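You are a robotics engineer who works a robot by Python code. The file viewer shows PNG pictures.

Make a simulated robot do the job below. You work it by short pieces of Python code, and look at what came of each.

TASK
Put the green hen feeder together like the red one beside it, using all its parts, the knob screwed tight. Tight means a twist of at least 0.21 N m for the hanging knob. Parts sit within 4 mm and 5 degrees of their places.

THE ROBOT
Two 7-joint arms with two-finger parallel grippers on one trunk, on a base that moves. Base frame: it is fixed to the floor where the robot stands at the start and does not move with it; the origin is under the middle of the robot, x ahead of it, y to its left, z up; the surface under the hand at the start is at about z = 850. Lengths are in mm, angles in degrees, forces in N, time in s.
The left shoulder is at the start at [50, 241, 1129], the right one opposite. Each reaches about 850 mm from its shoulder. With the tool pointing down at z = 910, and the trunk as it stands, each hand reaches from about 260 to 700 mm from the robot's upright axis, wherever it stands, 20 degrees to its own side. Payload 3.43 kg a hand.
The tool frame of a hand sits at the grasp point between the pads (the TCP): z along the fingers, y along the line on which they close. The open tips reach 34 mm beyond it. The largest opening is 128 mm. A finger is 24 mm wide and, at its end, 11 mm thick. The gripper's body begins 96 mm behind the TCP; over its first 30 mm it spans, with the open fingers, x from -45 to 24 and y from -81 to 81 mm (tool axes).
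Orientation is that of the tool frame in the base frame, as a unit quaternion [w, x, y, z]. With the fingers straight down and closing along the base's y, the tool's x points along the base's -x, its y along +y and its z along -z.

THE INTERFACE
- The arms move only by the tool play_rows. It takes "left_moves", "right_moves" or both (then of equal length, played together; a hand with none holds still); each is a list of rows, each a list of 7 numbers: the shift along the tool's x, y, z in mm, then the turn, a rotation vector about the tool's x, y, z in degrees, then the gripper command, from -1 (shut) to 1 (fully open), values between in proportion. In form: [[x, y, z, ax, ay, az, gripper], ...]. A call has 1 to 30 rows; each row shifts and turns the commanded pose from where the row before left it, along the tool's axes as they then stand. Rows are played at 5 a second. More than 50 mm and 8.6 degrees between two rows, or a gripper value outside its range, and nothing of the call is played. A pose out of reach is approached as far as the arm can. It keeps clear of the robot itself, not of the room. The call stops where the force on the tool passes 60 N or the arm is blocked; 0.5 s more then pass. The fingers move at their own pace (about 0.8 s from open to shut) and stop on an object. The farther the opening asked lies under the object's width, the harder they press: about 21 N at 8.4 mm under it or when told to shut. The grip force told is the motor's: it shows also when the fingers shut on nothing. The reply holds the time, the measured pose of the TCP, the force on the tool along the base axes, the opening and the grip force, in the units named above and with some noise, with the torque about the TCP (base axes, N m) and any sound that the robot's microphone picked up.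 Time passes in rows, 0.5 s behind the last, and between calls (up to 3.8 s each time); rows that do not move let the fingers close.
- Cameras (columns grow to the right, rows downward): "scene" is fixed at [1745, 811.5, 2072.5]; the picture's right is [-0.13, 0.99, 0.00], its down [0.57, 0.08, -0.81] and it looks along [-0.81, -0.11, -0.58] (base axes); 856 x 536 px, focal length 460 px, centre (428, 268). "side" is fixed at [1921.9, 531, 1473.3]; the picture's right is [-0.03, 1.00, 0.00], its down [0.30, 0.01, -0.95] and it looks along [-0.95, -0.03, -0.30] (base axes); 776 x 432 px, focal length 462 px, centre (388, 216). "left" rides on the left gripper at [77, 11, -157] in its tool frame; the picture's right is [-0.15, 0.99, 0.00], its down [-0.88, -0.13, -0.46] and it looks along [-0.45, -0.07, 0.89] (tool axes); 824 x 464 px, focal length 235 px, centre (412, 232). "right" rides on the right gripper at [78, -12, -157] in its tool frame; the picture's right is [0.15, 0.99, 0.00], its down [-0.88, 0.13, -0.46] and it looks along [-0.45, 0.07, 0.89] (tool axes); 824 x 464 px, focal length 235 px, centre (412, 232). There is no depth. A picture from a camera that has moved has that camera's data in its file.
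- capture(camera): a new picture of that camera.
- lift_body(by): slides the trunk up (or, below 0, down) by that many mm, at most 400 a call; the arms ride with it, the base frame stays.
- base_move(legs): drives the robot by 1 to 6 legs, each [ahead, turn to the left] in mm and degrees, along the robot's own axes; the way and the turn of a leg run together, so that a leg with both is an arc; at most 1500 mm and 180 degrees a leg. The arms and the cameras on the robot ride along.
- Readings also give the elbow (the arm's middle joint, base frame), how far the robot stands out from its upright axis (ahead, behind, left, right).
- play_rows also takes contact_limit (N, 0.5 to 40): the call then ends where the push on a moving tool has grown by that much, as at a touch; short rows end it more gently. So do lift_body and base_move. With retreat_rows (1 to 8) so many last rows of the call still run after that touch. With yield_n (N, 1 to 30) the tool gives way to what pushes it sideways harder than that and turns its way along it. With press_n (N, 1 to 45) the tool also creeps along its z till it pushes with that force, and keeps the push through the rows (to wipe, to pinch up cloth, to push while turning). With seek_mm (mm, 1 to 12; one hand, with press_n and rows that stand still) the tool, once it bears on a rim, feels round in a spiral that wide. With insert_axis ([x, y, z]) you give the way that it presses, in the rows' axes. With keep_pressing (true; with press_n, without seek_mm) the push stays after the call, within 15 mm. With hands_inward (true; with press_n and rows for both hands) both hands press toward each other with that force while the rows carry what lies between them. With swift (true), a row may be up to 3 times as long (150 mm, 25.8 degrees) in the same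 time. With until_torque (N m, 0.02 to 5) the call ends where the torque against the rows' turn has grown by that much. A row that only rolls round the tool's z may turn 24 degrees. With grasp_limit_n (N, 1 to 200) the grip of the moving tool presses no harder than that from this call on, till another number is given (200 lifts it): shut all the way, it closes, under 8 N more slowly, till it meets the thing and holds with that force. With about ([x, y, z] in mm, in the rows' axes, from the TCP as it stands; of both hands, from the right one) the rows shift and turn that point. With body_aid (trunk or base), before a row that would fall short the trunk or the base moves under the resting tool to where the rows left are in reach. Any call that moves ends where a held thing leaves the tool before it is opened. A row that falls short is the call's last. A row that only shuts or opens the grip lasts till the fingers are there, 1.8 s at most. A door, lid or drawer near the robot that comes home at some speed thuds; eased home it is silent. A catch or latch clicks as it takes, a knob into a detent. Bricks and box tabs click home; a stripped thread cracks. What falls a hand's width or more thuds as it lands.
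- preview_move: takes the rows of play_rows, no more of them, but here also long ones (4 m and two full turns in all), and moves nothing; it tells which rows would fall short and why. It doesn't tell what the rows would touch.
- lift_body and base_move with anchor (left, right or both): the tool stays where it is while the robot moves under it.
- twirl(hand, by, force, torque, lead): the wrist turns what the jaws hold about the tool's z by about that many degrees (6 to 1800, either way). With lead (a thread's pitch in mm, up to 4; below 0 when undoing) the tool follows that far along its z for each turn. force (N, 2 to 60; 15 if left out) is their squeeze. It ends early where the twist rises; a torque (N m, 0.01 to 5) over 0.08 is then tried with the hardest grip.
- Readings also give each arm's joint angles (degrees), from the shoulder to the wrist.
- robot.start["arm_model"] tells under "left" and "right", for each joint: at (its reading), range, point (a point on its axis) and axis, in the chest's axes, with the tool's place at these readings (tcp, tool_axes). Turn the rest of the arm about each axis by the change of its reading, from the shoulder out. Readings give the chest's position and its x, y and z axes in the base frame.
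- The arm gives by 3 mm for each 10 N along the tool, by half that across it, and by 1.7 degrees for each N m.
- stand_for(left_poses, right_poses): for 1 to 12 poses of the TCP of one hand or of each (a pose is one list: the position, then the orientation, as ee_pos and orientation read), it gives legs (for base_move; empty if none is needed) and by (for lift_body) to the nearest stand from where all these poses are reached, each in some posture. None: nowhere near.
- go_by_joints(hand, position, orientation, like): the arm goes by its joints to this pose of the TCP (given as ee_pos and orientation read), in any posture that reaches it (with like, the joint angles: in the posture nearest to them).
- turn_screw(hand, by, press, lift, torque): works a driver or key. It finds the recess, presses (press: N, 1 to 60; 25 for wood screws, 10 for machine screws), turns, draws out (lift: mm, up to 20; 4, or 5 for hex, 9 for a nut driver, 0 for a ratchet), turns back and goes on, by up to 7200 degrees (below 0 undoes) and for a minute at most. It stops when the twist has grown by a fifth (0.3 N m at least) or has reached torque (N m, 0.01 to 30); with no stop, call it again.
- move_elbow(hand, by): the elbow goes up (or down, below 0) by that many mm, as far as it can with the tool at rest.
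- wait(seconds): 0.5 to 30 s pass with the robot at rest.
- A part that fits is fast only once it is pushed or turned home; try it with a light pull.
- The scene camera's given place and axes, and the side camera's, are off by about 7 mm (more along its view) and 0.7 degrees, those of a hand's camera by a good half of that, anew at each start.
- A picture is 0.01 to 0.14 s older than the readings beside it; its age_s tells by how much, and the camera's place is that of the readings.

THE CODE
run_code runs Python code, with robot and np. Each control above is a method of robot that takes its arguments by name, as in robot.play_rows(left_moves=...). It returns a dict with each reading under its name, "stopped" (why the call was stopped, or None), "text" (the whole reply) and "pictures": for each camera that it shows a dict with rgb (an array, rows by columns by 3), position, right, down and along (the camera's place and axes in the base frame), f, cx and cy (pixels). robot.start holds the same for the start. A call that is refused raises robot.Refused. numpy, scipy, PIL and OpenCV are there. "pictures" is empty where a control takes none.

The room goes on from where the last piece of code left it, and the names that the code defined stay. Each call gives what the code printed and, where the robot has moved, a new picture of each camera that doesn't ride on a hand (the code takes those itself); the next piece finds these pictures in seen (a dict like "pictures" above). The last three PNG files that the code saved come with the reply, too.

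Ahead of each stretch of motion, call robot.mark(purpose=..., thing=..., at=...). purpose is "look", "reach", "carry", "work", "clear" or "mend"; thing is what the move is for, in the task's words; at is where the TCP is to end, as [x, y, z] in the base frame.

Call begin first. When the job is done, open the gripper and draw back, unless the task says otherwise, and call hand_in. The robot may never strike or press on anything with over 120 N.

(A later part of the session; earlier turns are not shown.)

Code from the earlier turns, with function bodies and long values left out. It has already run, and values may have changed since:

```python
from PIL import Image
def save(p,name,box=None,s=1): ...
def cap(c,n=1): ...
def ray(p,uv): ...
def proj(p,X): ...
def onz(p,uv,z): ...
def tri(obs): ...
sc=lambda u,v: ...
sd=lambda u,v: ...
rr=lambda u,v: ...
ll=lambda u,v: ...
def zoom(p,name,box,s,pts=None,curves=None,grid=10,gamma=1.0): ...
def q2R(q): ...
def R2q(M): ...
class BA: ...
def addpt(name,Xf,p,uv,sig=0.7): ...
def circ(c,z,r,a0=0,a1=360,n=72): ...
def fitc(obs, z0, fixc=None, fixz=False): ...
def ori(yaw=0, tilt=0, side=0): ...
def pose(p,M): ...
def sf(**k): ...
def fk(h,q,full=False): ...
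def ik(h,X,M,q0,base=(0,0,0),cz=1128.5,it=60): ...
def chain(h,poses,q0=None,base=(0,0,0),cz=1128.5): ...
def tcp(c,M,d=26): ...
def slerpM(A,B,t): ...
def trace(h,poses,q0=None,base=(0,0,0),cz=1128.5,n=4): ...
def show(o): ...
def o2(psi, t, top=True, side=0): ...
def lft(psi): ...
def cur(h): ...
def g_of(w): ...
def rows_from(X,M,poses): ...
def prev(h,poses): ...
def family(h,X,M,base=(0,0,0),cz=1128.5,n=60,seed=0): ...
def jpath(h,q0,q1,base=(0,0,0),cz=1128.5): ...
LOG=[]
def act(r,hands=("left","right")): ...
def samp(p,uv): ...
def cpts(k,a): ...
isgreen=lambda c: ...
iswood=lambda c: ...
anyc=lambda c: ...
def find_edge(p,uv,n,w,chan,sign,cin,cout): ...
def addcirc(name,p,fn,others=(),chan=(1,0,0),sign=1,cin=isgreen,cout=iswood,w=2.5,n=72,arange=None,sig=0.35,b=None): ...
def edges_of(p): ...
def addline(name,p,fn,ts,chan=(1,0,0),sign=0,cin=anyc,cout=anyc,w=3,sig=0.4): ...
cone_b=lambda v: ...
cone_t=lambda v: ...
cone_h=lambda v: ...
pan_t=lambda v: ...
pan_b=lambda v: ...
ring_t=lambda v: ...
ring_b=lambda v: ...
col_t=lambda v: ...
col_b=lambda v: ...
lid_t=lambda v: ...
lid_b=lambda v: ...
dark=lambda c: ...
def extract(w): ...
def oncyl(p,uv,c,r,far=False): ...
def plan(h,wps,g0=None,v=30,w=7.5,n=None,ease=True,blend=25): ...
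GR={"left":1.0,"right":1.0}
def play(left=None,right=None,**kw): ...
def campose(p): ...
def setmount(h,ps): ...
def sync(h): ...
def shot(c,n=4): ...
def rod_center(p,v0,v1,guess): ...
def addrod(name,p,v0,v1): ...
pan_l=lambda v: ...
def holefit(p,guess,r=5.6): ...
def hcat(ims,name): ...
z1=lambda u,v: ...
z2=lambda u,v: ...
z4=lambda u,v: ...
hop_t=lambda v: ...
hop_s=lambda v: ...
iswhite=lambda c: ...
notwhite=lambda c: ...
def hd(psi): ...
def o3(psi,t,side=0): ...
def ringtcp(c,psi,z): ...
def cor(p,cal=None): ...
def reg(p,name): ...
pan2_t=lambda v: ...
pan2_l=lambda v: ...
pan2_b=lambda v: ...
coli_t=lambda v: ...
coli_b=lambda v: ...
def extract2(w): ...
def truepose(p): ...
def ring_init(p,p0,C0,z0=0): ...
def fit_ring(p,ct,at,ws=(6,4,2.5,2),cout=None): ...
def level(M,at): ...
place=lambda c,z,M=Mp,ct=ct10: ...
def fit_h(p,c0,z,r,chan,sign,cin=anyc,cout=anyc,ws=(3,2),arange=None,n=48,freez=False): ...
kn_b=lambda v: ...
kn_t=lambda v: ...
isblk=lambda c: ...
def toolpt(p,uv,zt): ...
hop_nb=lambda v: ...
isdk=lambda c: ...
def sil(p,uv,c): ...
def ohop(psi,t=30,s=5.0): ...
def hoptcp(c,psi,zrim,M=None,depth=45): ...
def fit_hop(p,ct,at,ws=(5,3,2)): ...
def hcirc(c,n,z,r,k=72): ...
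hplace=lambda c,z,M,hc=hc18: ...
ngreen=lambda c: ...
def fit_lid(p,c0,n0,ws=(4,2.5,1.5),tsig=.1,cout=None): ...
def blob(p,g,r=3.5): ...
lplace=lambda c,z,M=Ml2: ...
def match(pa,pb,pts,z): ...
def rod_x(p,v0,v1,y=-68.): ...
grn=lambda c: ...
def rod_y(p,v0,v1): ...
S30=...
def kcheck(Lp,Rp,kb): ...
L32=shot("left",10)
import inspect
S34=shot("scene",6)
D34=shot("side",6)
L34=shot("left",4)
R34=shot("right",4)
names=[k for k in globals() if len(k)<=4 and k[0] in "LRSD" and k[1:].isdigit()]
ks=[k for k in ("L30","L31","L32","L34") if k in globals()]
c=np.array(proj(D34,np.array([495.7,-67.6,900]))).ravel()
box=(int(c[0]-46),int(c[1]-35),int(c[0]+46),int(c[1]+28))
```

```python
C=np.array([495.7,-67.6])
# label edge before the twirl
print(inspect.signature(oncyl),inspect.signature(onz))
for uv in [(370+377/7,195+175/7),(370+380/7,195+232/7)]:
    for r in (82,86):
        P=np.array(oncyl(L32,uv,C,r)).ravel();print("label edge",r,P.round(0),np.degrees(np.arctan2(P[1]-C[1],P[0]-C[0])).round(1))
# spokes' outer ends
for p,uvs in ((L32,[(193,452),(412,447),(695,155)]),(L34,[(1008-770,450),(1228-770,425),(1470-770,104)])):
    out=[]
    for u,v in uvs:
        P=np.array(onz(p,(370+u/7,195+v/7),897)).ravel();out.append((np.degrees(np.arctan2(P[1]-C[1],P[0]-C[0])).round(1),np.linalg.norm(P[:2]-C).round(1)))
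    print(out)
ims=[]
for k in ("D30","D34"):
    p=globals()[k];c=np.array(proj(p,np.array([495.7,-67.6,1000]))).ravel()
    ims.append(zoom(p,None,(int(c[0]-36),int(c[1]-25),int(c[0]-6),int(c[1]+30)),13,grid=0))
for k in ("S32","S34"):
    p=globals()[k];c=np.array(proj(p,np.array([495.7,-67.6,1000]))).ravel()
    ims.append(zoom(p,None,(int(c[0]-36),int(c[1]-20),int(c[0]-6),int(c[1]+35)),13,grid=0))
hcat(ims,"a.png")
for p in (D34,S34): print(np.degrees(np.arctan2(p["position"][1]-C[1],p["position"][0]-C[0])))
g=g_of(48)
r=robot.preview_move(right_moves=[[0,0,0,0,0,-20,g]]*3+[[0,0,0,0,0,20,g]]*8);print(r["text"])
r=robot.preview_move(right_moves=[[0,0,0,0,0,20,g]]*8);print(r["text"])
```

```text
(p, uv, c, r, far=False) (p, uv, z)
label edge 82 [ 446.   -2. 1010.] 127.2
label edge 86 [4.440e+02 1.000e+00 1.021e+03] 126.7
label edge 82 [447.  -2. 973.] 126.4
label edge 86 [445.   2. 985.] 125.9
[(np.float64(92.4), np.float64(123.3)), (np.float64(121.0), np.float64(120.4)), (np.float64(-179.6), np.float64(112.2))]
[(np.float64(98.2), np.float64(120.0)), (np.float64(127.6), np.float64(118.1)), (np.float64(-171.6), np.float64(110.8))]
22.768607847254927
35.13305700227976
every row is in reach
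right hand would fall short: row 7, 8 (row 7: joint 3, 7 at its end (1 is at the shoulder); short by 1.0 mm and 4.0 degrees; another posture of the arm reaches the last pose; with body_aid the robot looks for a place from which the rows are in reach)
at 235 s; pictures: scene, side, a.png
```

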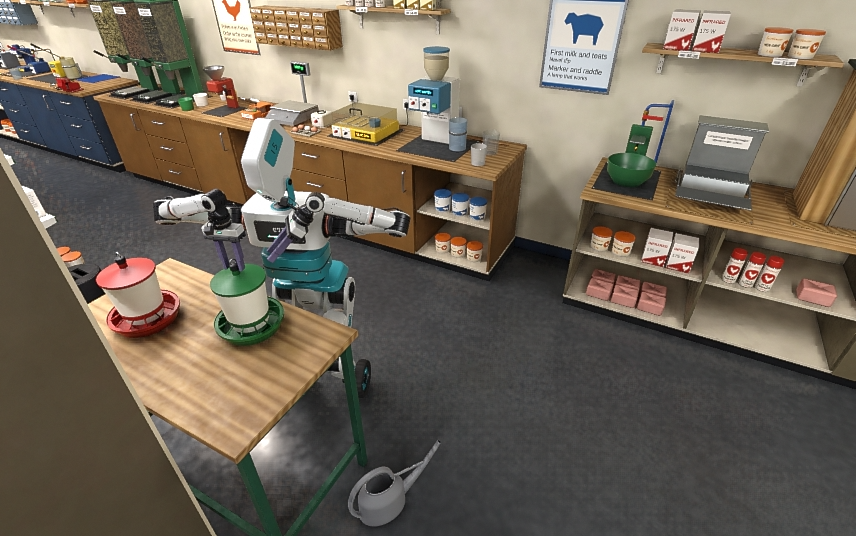

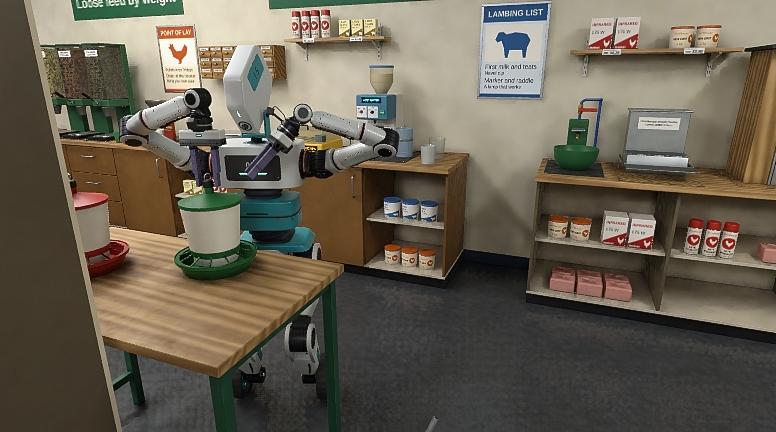

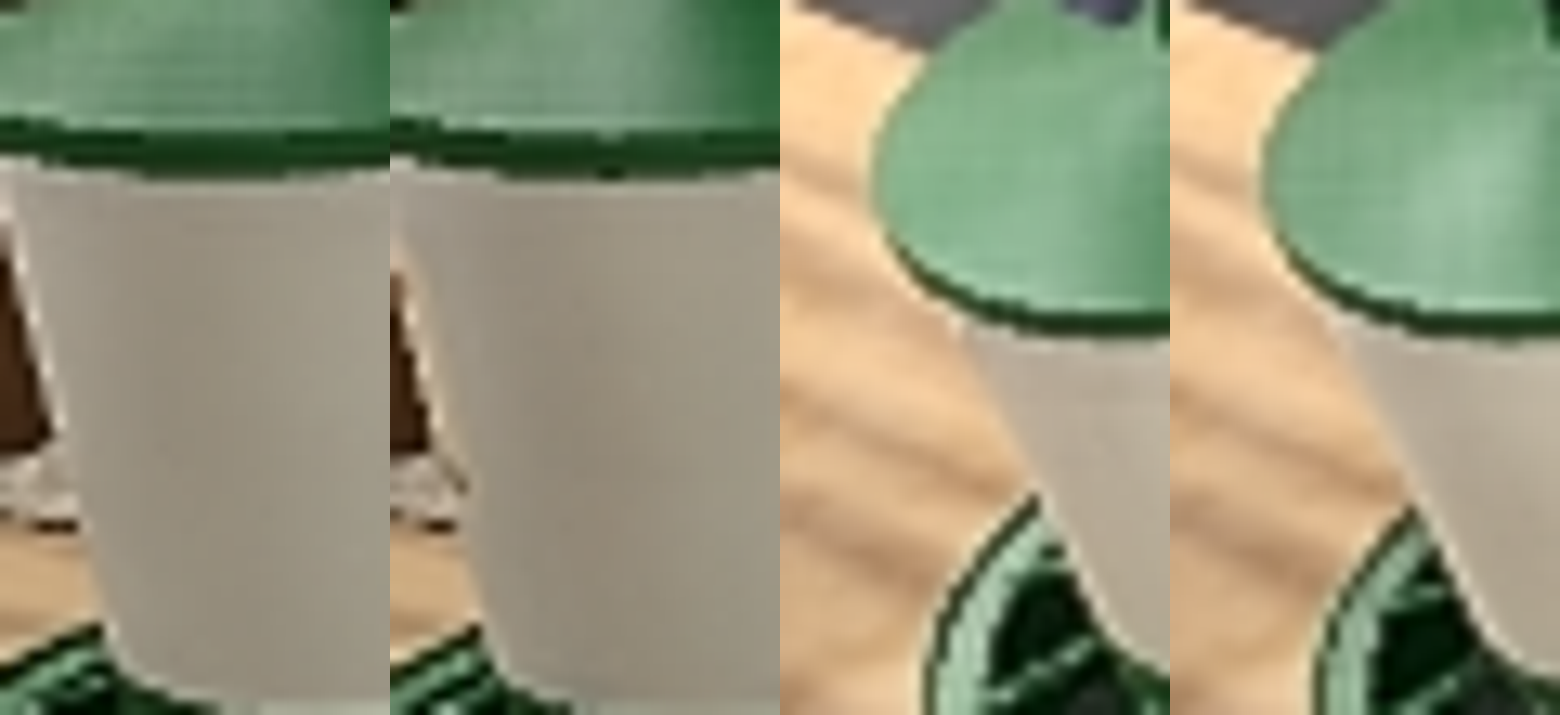

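```python
robot.mark(purpose="reach",thing="hanging knob",at=[495.7,-66.8,1161.5])
g=g_of(48)
rows=[[0,0,0,0,0,a,g] for a in (-12,-22,-22,-22,-16,-6)]+[[0,0,0,0,0,0,-1],[0,0,0,0,0,0,-1],[0,0,0,0,0,0,-1]]
r=act(robot.play_rows(right_moves=rows,grasp_limit_n=200),["right"]);GR["right"]=-1
print(r.get("right_mean force"))
L35=shot("left",3);R35=shot("right",3)
hcat([zoom(L35,None,(320,60,490,280),3.2,grid=0,gamma=0.7),zoom(R35,None,(330,110,490,290),3.9,grid=0,gamma=0.7)],"a.png")
```

```text
t 237.4 stopped: None
  right [496.1, -66.1, 1161.6] [-0.004, 0.662, 0.75, 0.002] F [0.3, 0.7, 0.1] T [0.01, 0.01, 0.0] w 31.0 gf 21.3 q [127.0, 20.9, -89.6, 86.7, -55.1, 104.3, -26.6]
  > right joints allow a turn about the tool's z of: [230.0, -150.0]
[0.1, -0.02, -0.13]
at 237 s; pictures: scene, side, a.png
```

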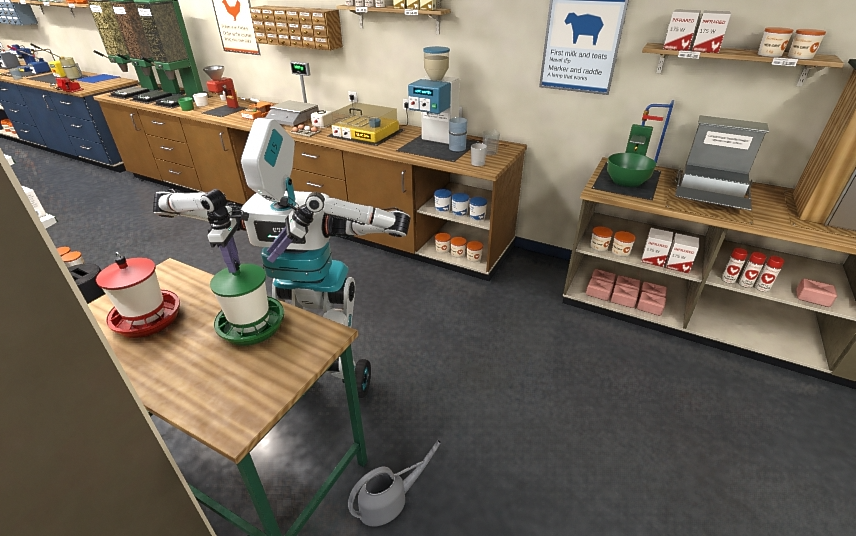

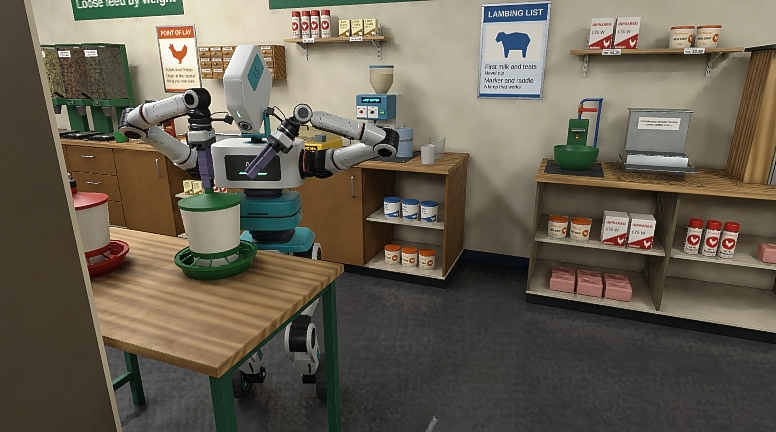

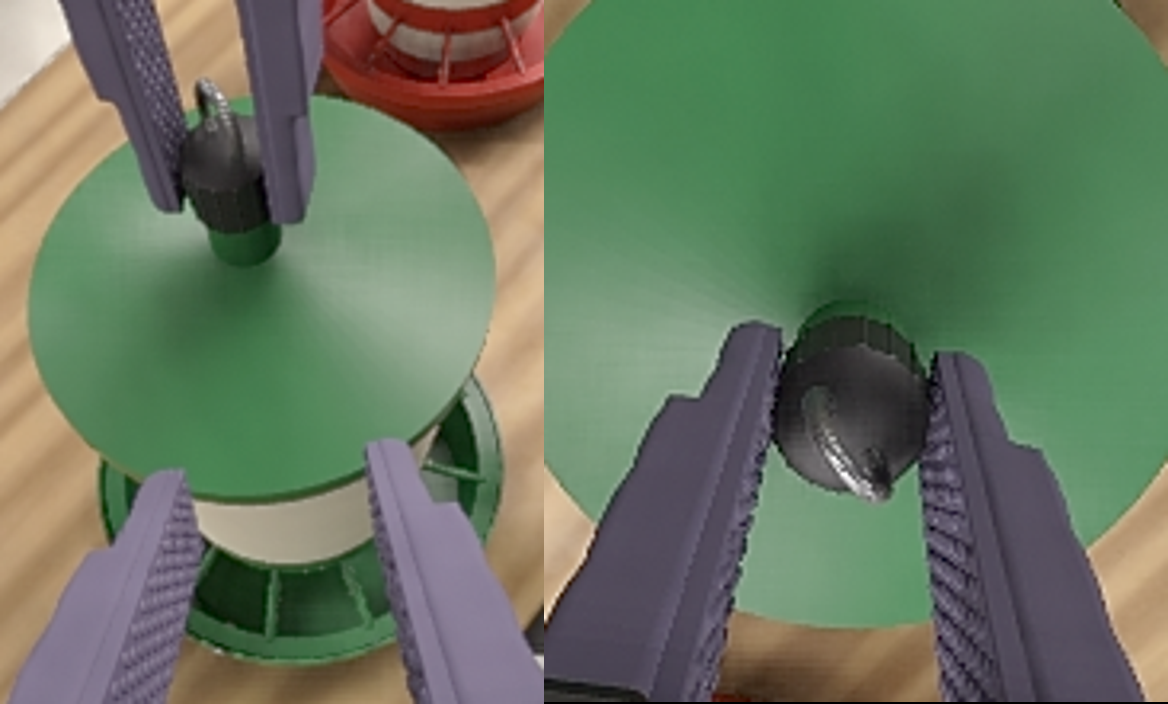

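```python
robot.mark(purpose="mend",thing="green hen feeder (turn it back to how it faced, by the hanging knob)",at=[495.7,-66.8,1161.5])
angs=[2,4,6]+[8]*11+[6,4,3,2]
print(sum(angs))
rows=[[0,0,0,0,0,a,-1] for a in angs]
r=act(robot.play_rows(right_moves=rows,until_torque=0.3),["right"])
L36=shot("left",3);R36=shot("right",3)
hcat([zoom(L36,None,(320,60,490,280),3.2,grid=0,gamma=0.7),zoom(R36,None,(330,110,490,290),3.9,grid=0,gamma=0.7)],"a.png")
cc=robot.capture(camera="left");print({k:v for k,v in cc.items() if k!="pictures"})
```

```text
115
t 242.1 stopped: None
  right [496.2, -66.1, 1161.5] [-0.001, 0.988, -0.153, 0.001] F [0.2, -0.7, -0.5] T [0.05, -0.1, 0.2] w 31.0 gf 21.2 q [142.8, 18.0, -111.4, 86.9, -40.9, 92.7, 77.8]
  > right joints allow a turn about the tool's z of: [120.0, -260.0]
{'stopped': None, 'text': 'taken', 'taken': ''}
at 242 s; pictures: scene, side, a.png
```

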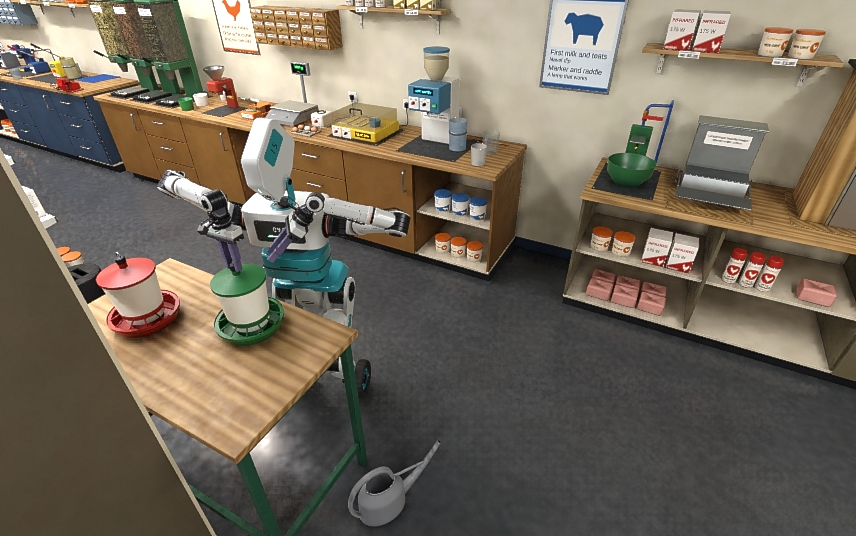

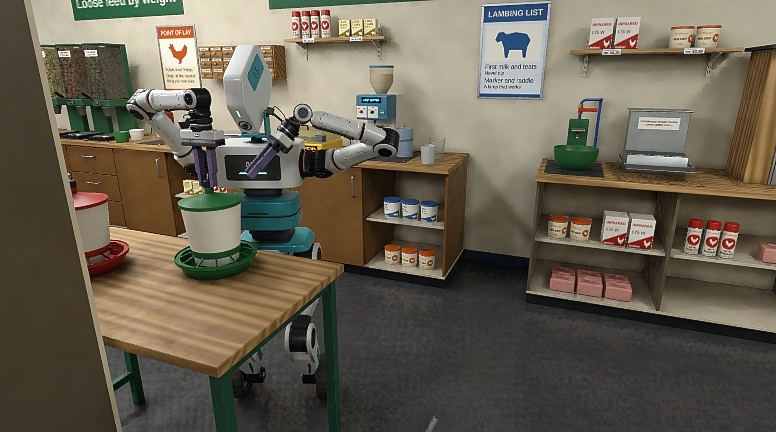

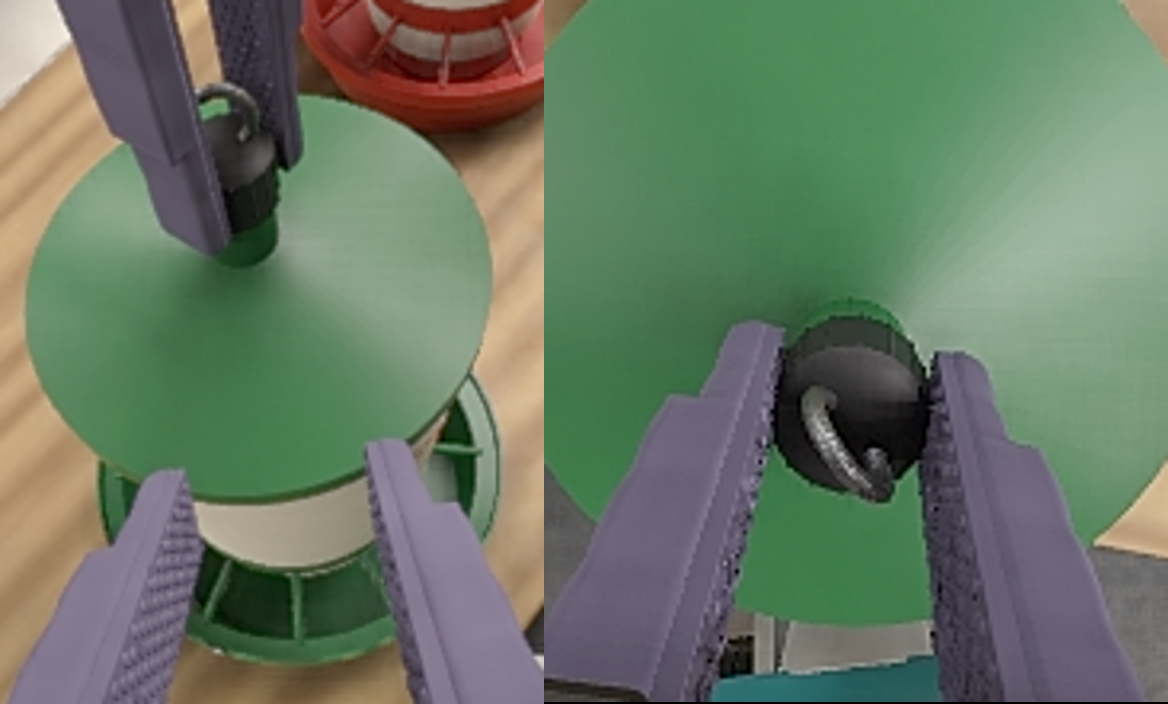

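```python
robot.mark(purpose="work",thing="hanging knob",at=[495.7,-66.8,1160])
rows=[[0,0,0,0,0,0,-1]]*3+[[0,0,0,0,0,1.5,-1]]*18
r=act(robot.play_rows(right_moves=rows,until_torque=0.12,press_n=7,keep_pressing=True),["right"])
L37=shot("left",3);R37=shot("right",3)
hcat([zoom(L37,None,(320,60,490,280),3.2,grid=0,gamma=0.7),zoom(R37,None,(330,110,490,290),3.9,grid=0,gamma=0.7)],"a.png")
hcat([zoom(globals()[k],None,(370,195,480,275),7,grid=0,gamma=0.6) for k in ("L36","L37")],"b.png")
for p in (R35,R36,R37): print(np.degrees(np.arctan2(p["M"][1,0],p["M"][0,0])))
```

```text
t 243.7 stopped: stopped in row 6 (right hand): the torque grew by the amount asked; the commanded pose is now the measured one
  right [496.2, -66.1, 1161.3] [-0.002, 0.986, -0.166, -0.001] F [0.8, 0.1, 0.3] T [0.0, 0.08, 0.04] w 31.0 gf 21.1 q [142.8, 18.1, -111.6, 86.9, -40.7, 92.6, 79.3]
  > right joints allow a turn about the tool's z of: [120.0, -260.0]
  > stopped in row 6 (right hand): the torque grew by the amount asked; the commanded pose is now the measured one
97.23345890754966
-17.51359863380515
-19.13888674568669
at 244 s; pictures: scene, side, a.png, b.png
```

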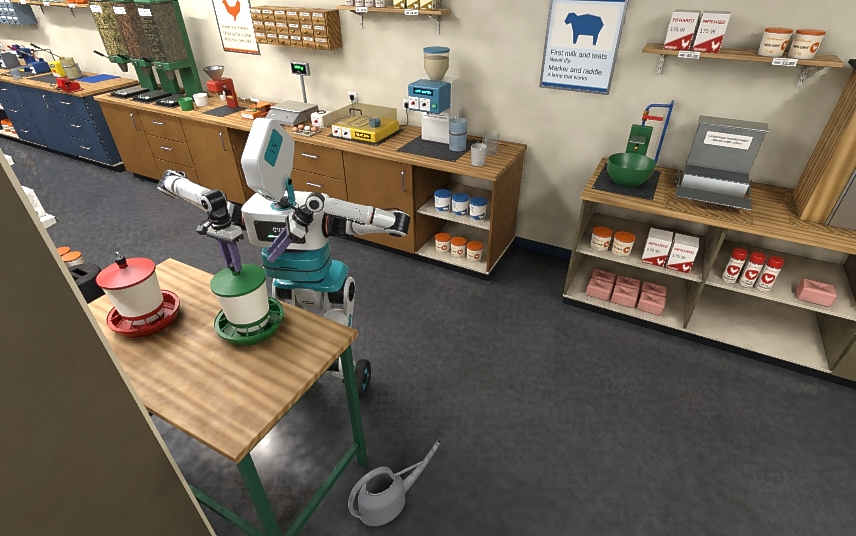

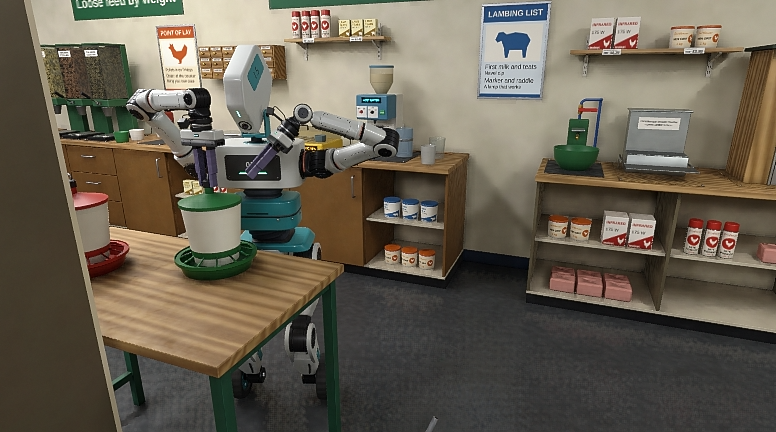

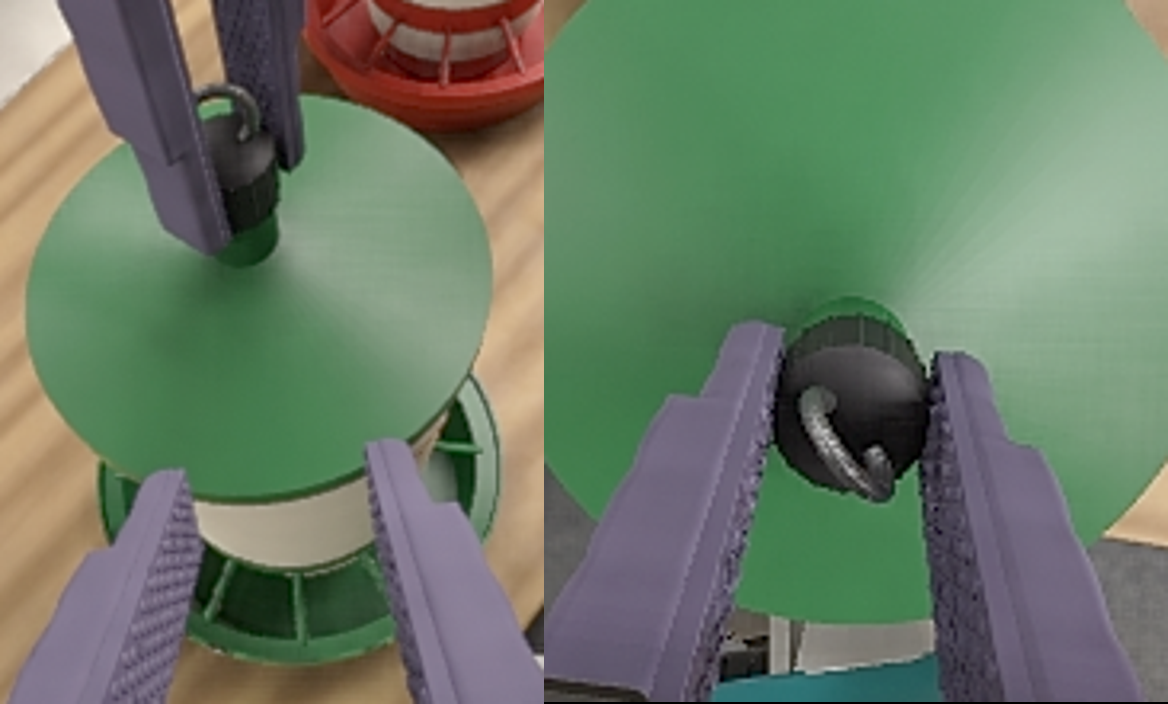

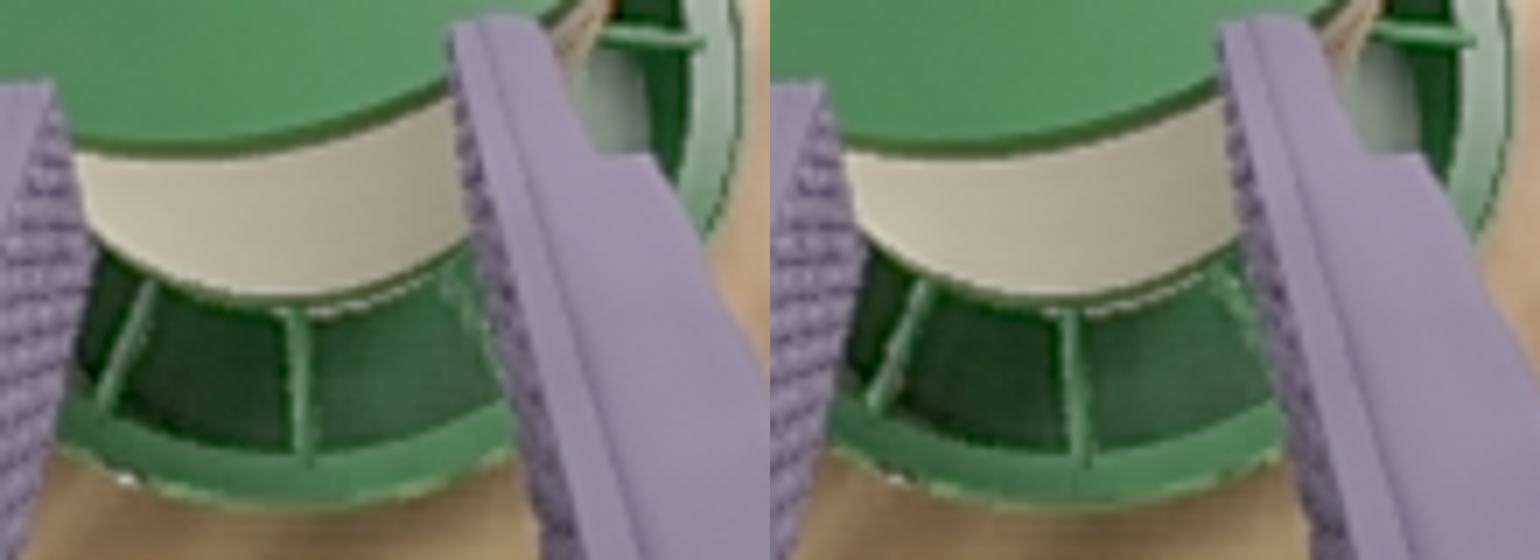

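```python
rows=[[0,0,0,0,0,0,-1]]*3+[[0,0,0,0,0,1.0,-1]]*5+[[0,0,0,0,0,0,-1]]*2
r=act(robot.play_rows(right_moves=rows,until_torque=0.38,press_n=7,keep_pressing=True),["right"]);print(r.get("right_mean force"))
L38=shot("left",3);R38=shot("right",3)
hcat([zoom(globals()[k],None,(370,195,480,275),7,grid=0,gamma=0.6) for k in ("L37","L38")],"b.png")
hcat([zoom(globals()[k],None,(375,180,445,250),10,grid=0,gamma=0.6) for k in ("R37","R38")],"a.png")
for p in (R37,R38): print(np.degrees(np.arctan2(p["M"][1,0],p["M"][0,0])))
```

```text
t 246.6 stopped: None
  right [496.2, -66.0, 1161.2] [-0.002, 0.979, -0.206, -0.001] F [0.1, -1.0, 6.8] T [-0.11, 0.09, 0.17] w 31.0 gf 21.1 q [143.3, 17.8, -112.4, 86.8, -40.1, 92.2, 83.4]
  > right joints allow a turn about the tool's z of: [110.0, -270.0]
[-0.08, -0.41, 7.05]
-19.13888674568669
-23.803272996946625
at 247 s; pictures: scene, side, b.png, a.png
```

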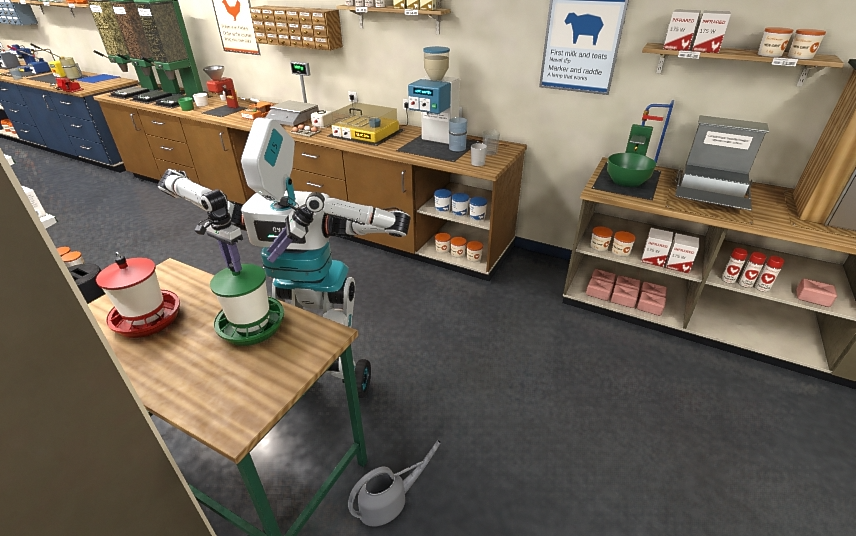

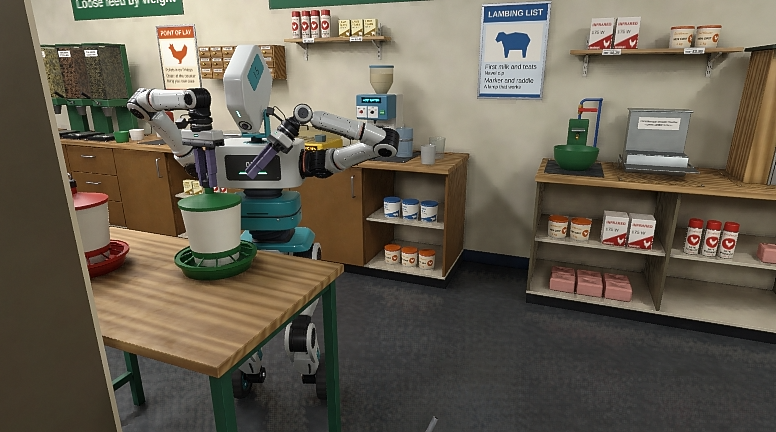

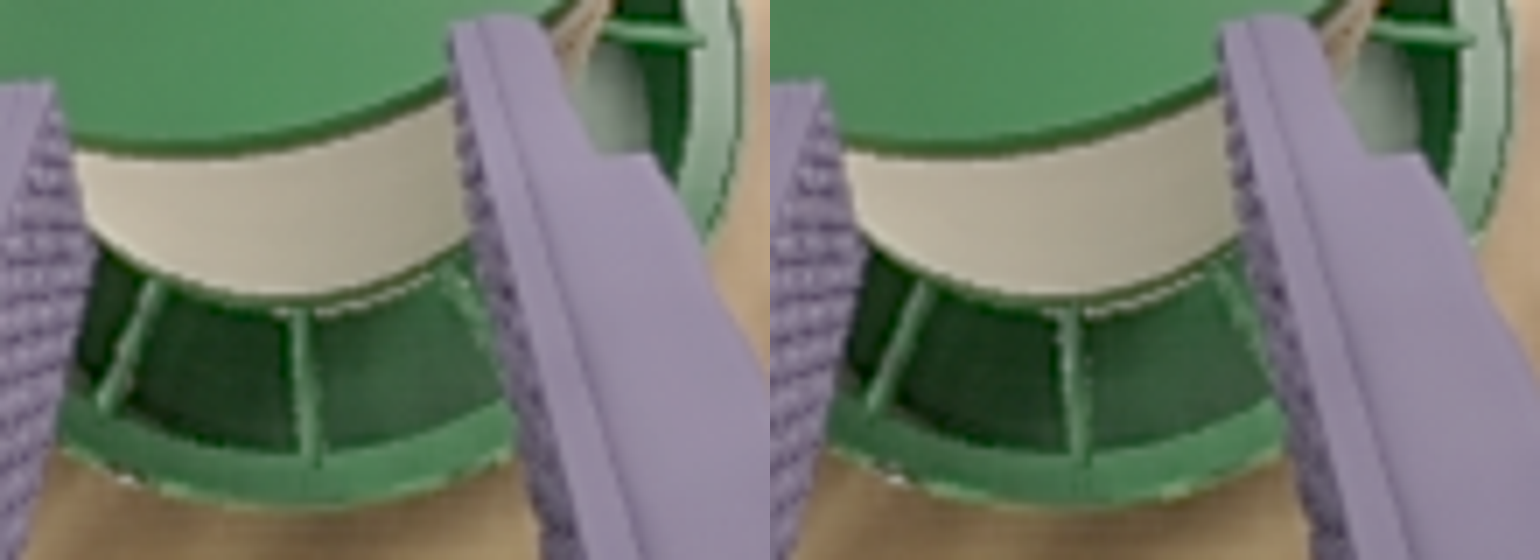

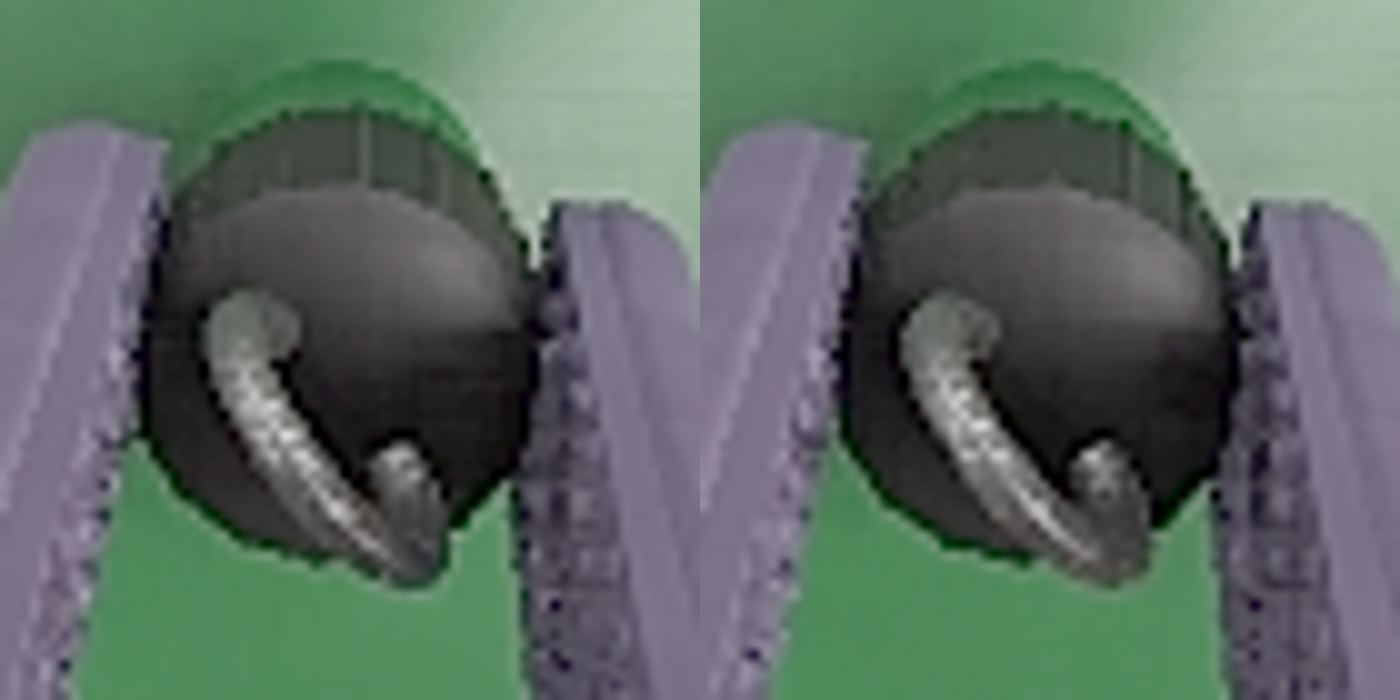

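```python
rows=[[0,0,0,0,0,1.5,-1]]+[[0,0,0,0,0,2.5,-1]]*9+[[0,0,0,0,0,1,-1]]
r=act(robot.play_rows(right_moves=rows,until_torque=0.25,press_n=8,keep_pressing=True),["right"]);print(r.get("right_mean force"))
L39=shot("left",3);R39=shot("right",3)
hcat([zoom(globals()[k],None,(370,195,480,275),7,grid=0,gamma=0.6) for k in ("L38","L39")],"b.png")
hcat([zoom(globals()[k],None,(375,180,445,250),10,grid=0,gamma=0.6) for k in ("R38","R39")],"a.png")
for p in (R38,R39): print(np.degrees(np.arctan2(p["M"][1,0],p["M"][0,0])))
```

```text
t 250.3 stopped: None
  right [498.2, -65.6, 1158.0] [-0.003, 0.912, -0.411, 0.0] F [1.1, -1.0, 8.2] T [-0.07, -0.06, 0.22] w 30.3 gf 20.2 q [146.6, 16.5, -117.2, 87.4, -36.6, 89.4, 105.5]
  > right joints allow a turn about the tool's z of: [90.0, -290.0]
None
-23.803272996946625
-48.51410171239245
at 250 s; pictures: scene, side, b.png, a.png
```

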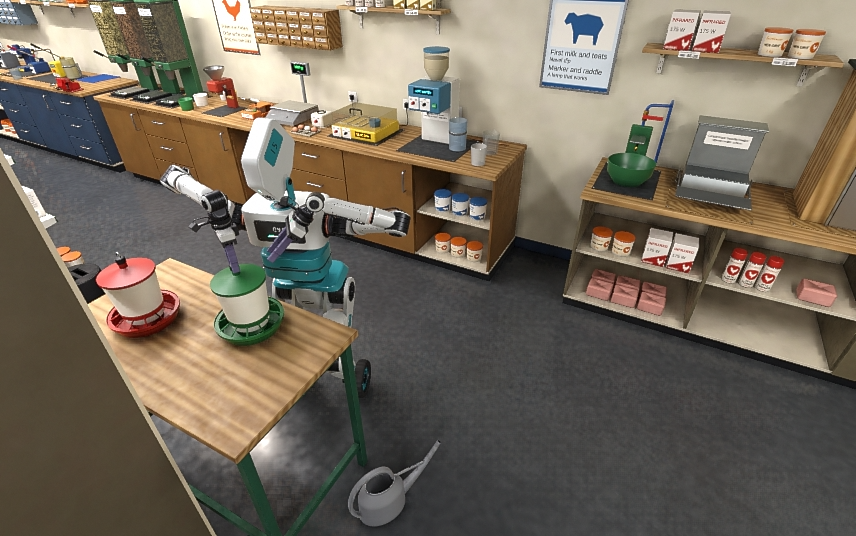

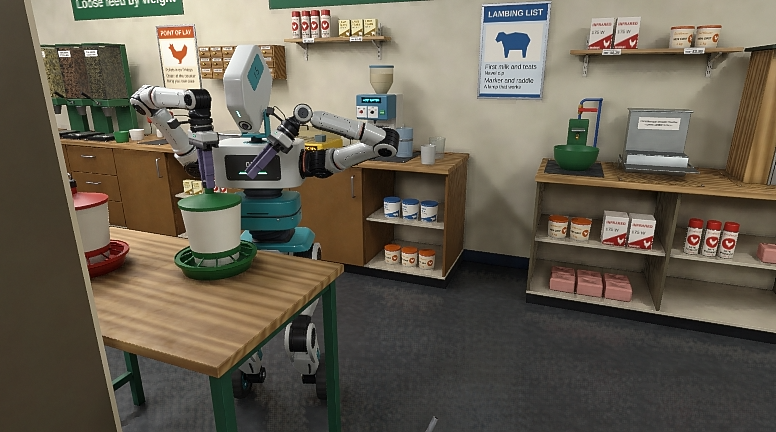

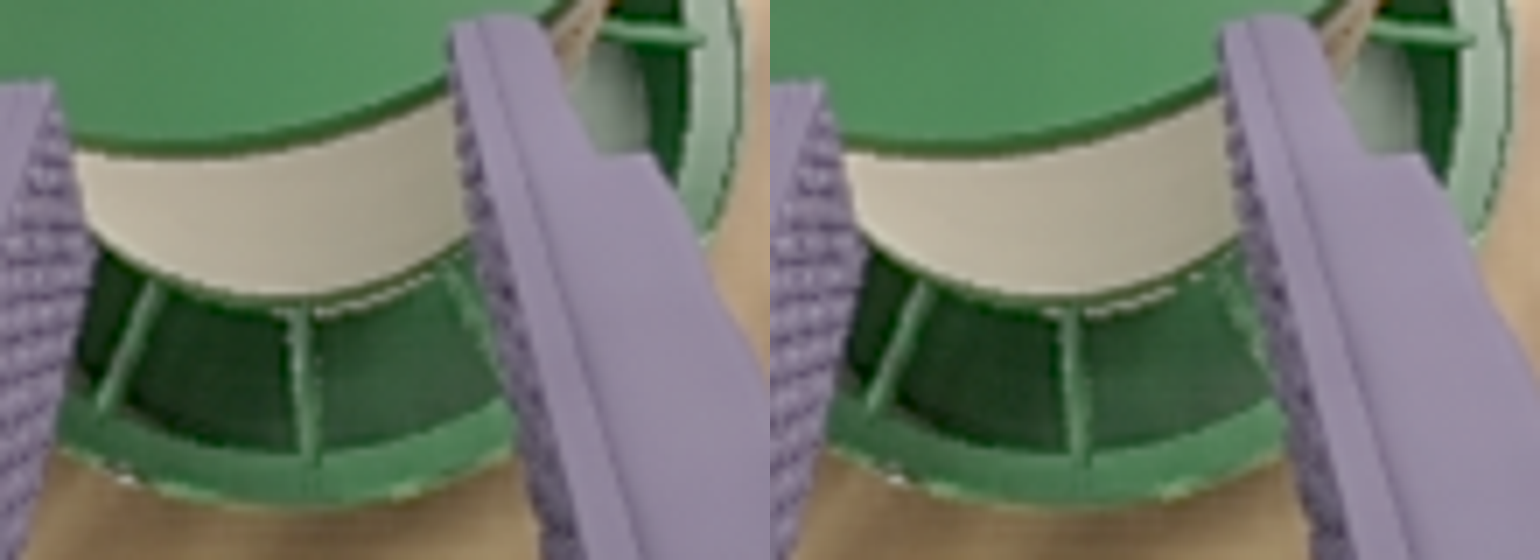

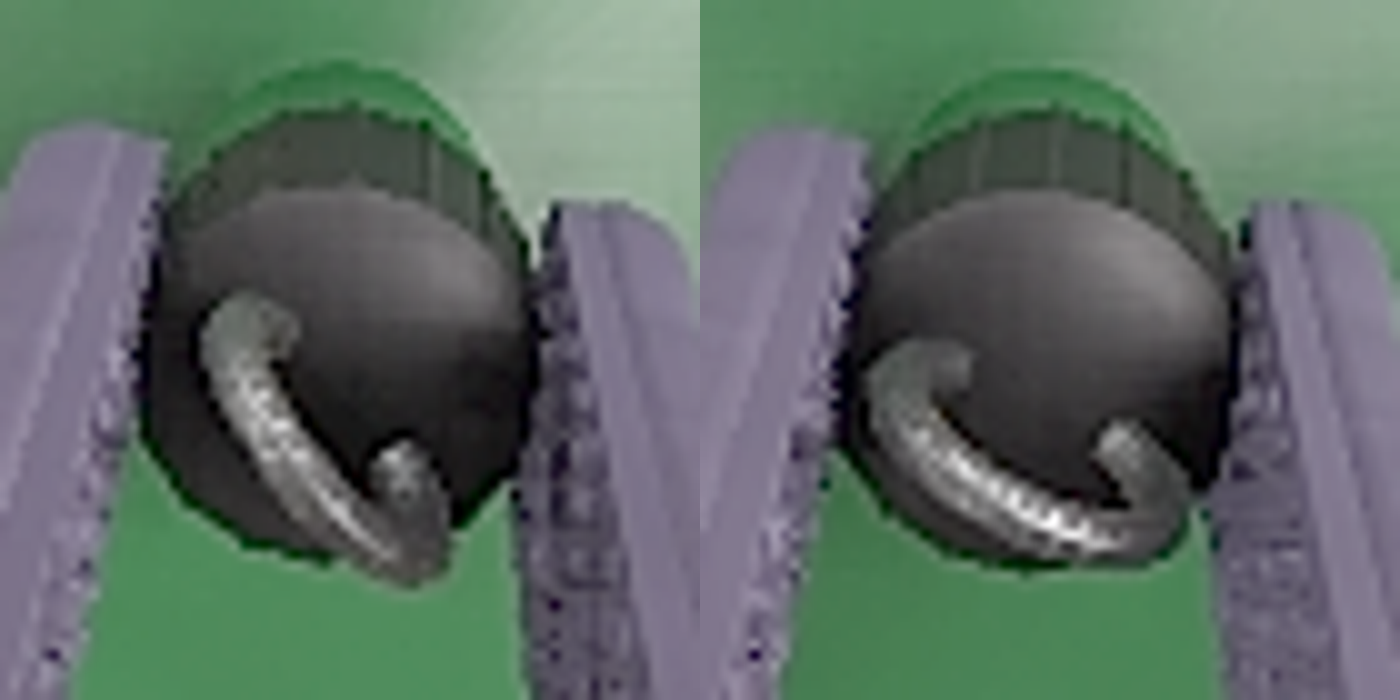

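```python
L39=shot("left",8);R39=shot("right",8)
hcat([zoom(globals()[k],None,(365,70,425,150),8.5,grid=10,gamma=0.6) for k in ("L35","L38","L39")],"a.png")
hcat([zoom(globals()[k],None,(375,180,445,250),7.5,grid=10,gamma=0.6) for k in ("R35","R38","R39")],"b.png")
for p in (R35,R36,R37,R38,R39): print(p["X"].round(1),np.degrees(np.arctan2(p["M"][1,0],p["M"][0,0])).round(1),p["M"][:,2].round(4))
for l in LOG[-4:]: print(l.get("chest position"),l.get("left_ee_pos"),l.get("right_ee_pos"),l.get("right_torque"))
```

```text
[ 495.9  -67.2 1161.5] 97.2 [-0.0051  0.0079 -1.    ]
[ 495.5  -66.2 1160.3] -17.5 [ 0.0038  0.004  -1.    ]
[ 494.2  -66.4 1159.3] -19.1 [ 0.0018  0.0067 -1.    ]
[ 495.5  -65.4 1161.3] -23.8 [ 8.0e-04  4.3e-03 -1.0e+00]
[ 496.7  -65.8 1159.3] -48.5 [ 0.0047  0.0064 -1.    ]
[98.9, -0.3, 1132.5] [429.1, 67.3, 1174.2] [496.2, -66.1, 1161.5] [0.05, -0.1, 0.2]
[98.9, -0.3, 1132.4] [429.2, 67.4, 1174.3] [496.2, -66.1, 1161.3] [0.0, 0.08, 0.04]
[98.7, -0.3, 1132.5] [428.8, 67.3, 1174.2] [496.2, -66.0, 1161.2] [-0.11, 0.09, 0.17]
[98.5, -0.3, 1132.6] [428.7, 67.3, 1174.4] [498.2, -65.6, 1158.0] [-0.07, -0.06, 0.22]
at 250 s; pictures: a.png, b.png
```

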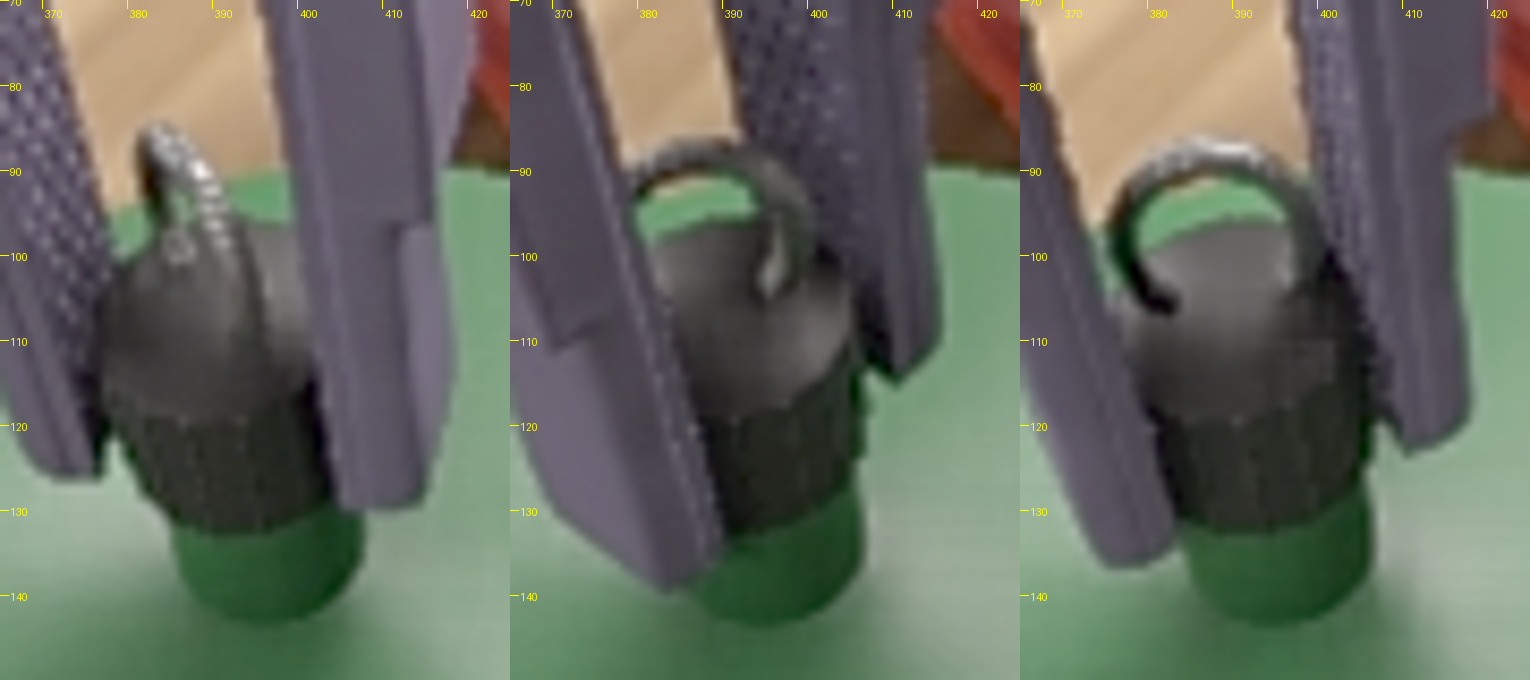

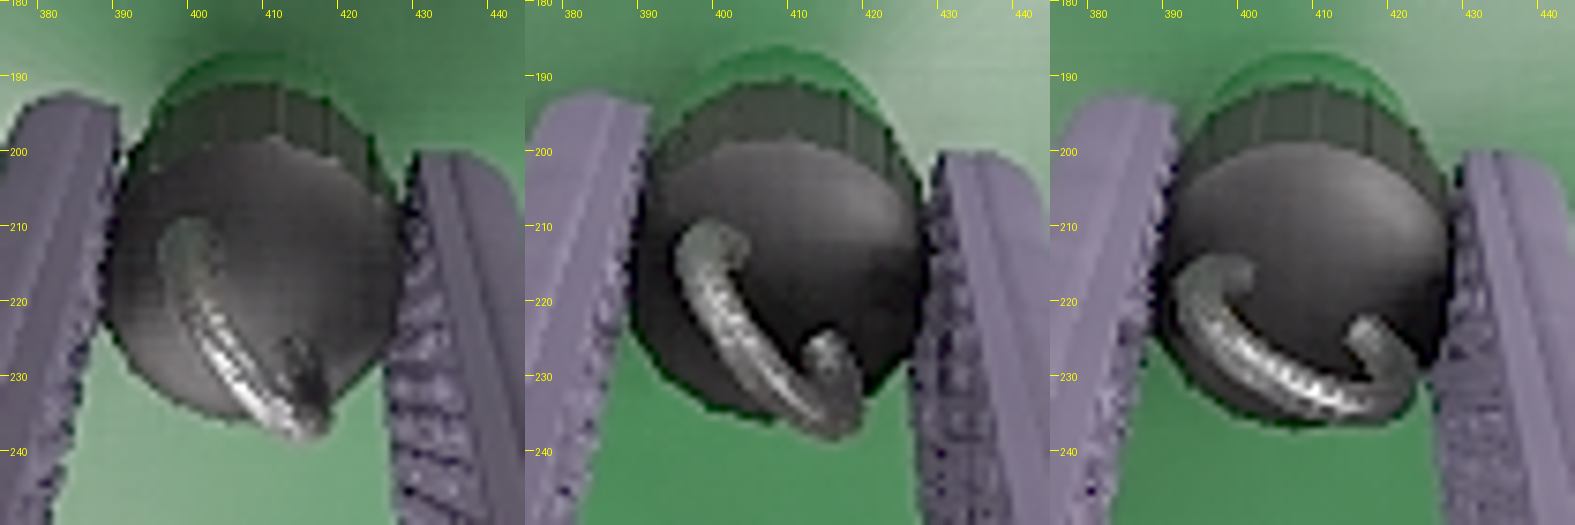

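```python
from scipy.optimize import least_squares
# wire centre-line points picked in the zooms
Lpts=[(365+(x-1020)/8.5,70+y/8.5) for x,y in [(1160,303),(1133,275),(1124,240),(1135,200),(1165,170),(1210,154),(1255,163),(1290,190),(1308,230),(1305,270)]]
Rpts=[(375+(x-1050)/7.5,180+y/7.5) for x,y in [(1225,272),(1196,290),(1205,325),(1240,360),(1280,385),(1330,403),(1375,405),(1400,385),(1390,355),(1365,333)]]
def ring(c,R,psi,n=240):
    a=np.linspace(0,2*np.pi,n);u=np.array([np.cos(np.radians(psi)),np.sin(np.radians(psi)),0])
    return c+R*(np.outer(np.cos(a),u)+np.outer(np.sin(a),[0,0,1]))
def pr(p,P): return np.array([np.array(proj(p,q)).ravel()[:2] for q in P])
def dist(p,P,pts):
    uv=pr(p,P);out=[]
    for q in pts:
        a,b=uv[:-1],uv[1:];t=np.clip(((q-a)*(b-a)).sum(1)/((b-a)**2).sum(1),0,1);out.append(np.linalg.norm(a+(b-a)*t[:,None]-q,axis=1).min())
    return out
for nm,p,pts in (("R",R39,Rpts),("L",L39,Lpts)):
    f=lambda x:np.r_[dist(p,ring(np.array(x[:3]),x[3],x[4],80),np.array(pts)),(x[0]-495.7)*.15,(x[1]+67.0)*.15,(x[3]-11)*.1]
    s=least_squares(f,[495.7,-67,1155,11,35]);print(nm,s.x.round(1),np.abs(s.fun).max().round(2));globals()["eye"+nm]=s.x
hcat([zoom(R39,None,(375,180,445,250),9,grid=0,gamma=0.6,curves=[pr(R39,ring(eyeR[:3],eyeR[3],eyeR[4],60))]),zoom(L39,None,(365,70,425,150),8,grid=0,gamma=0.6,curves=[pr(L39,ring(eyeL[:3],eyeL[3],eyeL[4],60))])],"a.png")
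print("eye in tool",R39["M"].T@(eyeR[:3]-R39["X"]))
```

```text
R [ 498.9  -63.6 1151.6   11.8   24.4] 0.51
L [ 500.8  -63.9 1155.5   11.3   25.5] 0.77
eye in tool [-0.07157515 -3.05964411  7.79709518]
at 250 s; pictures: a.png
```

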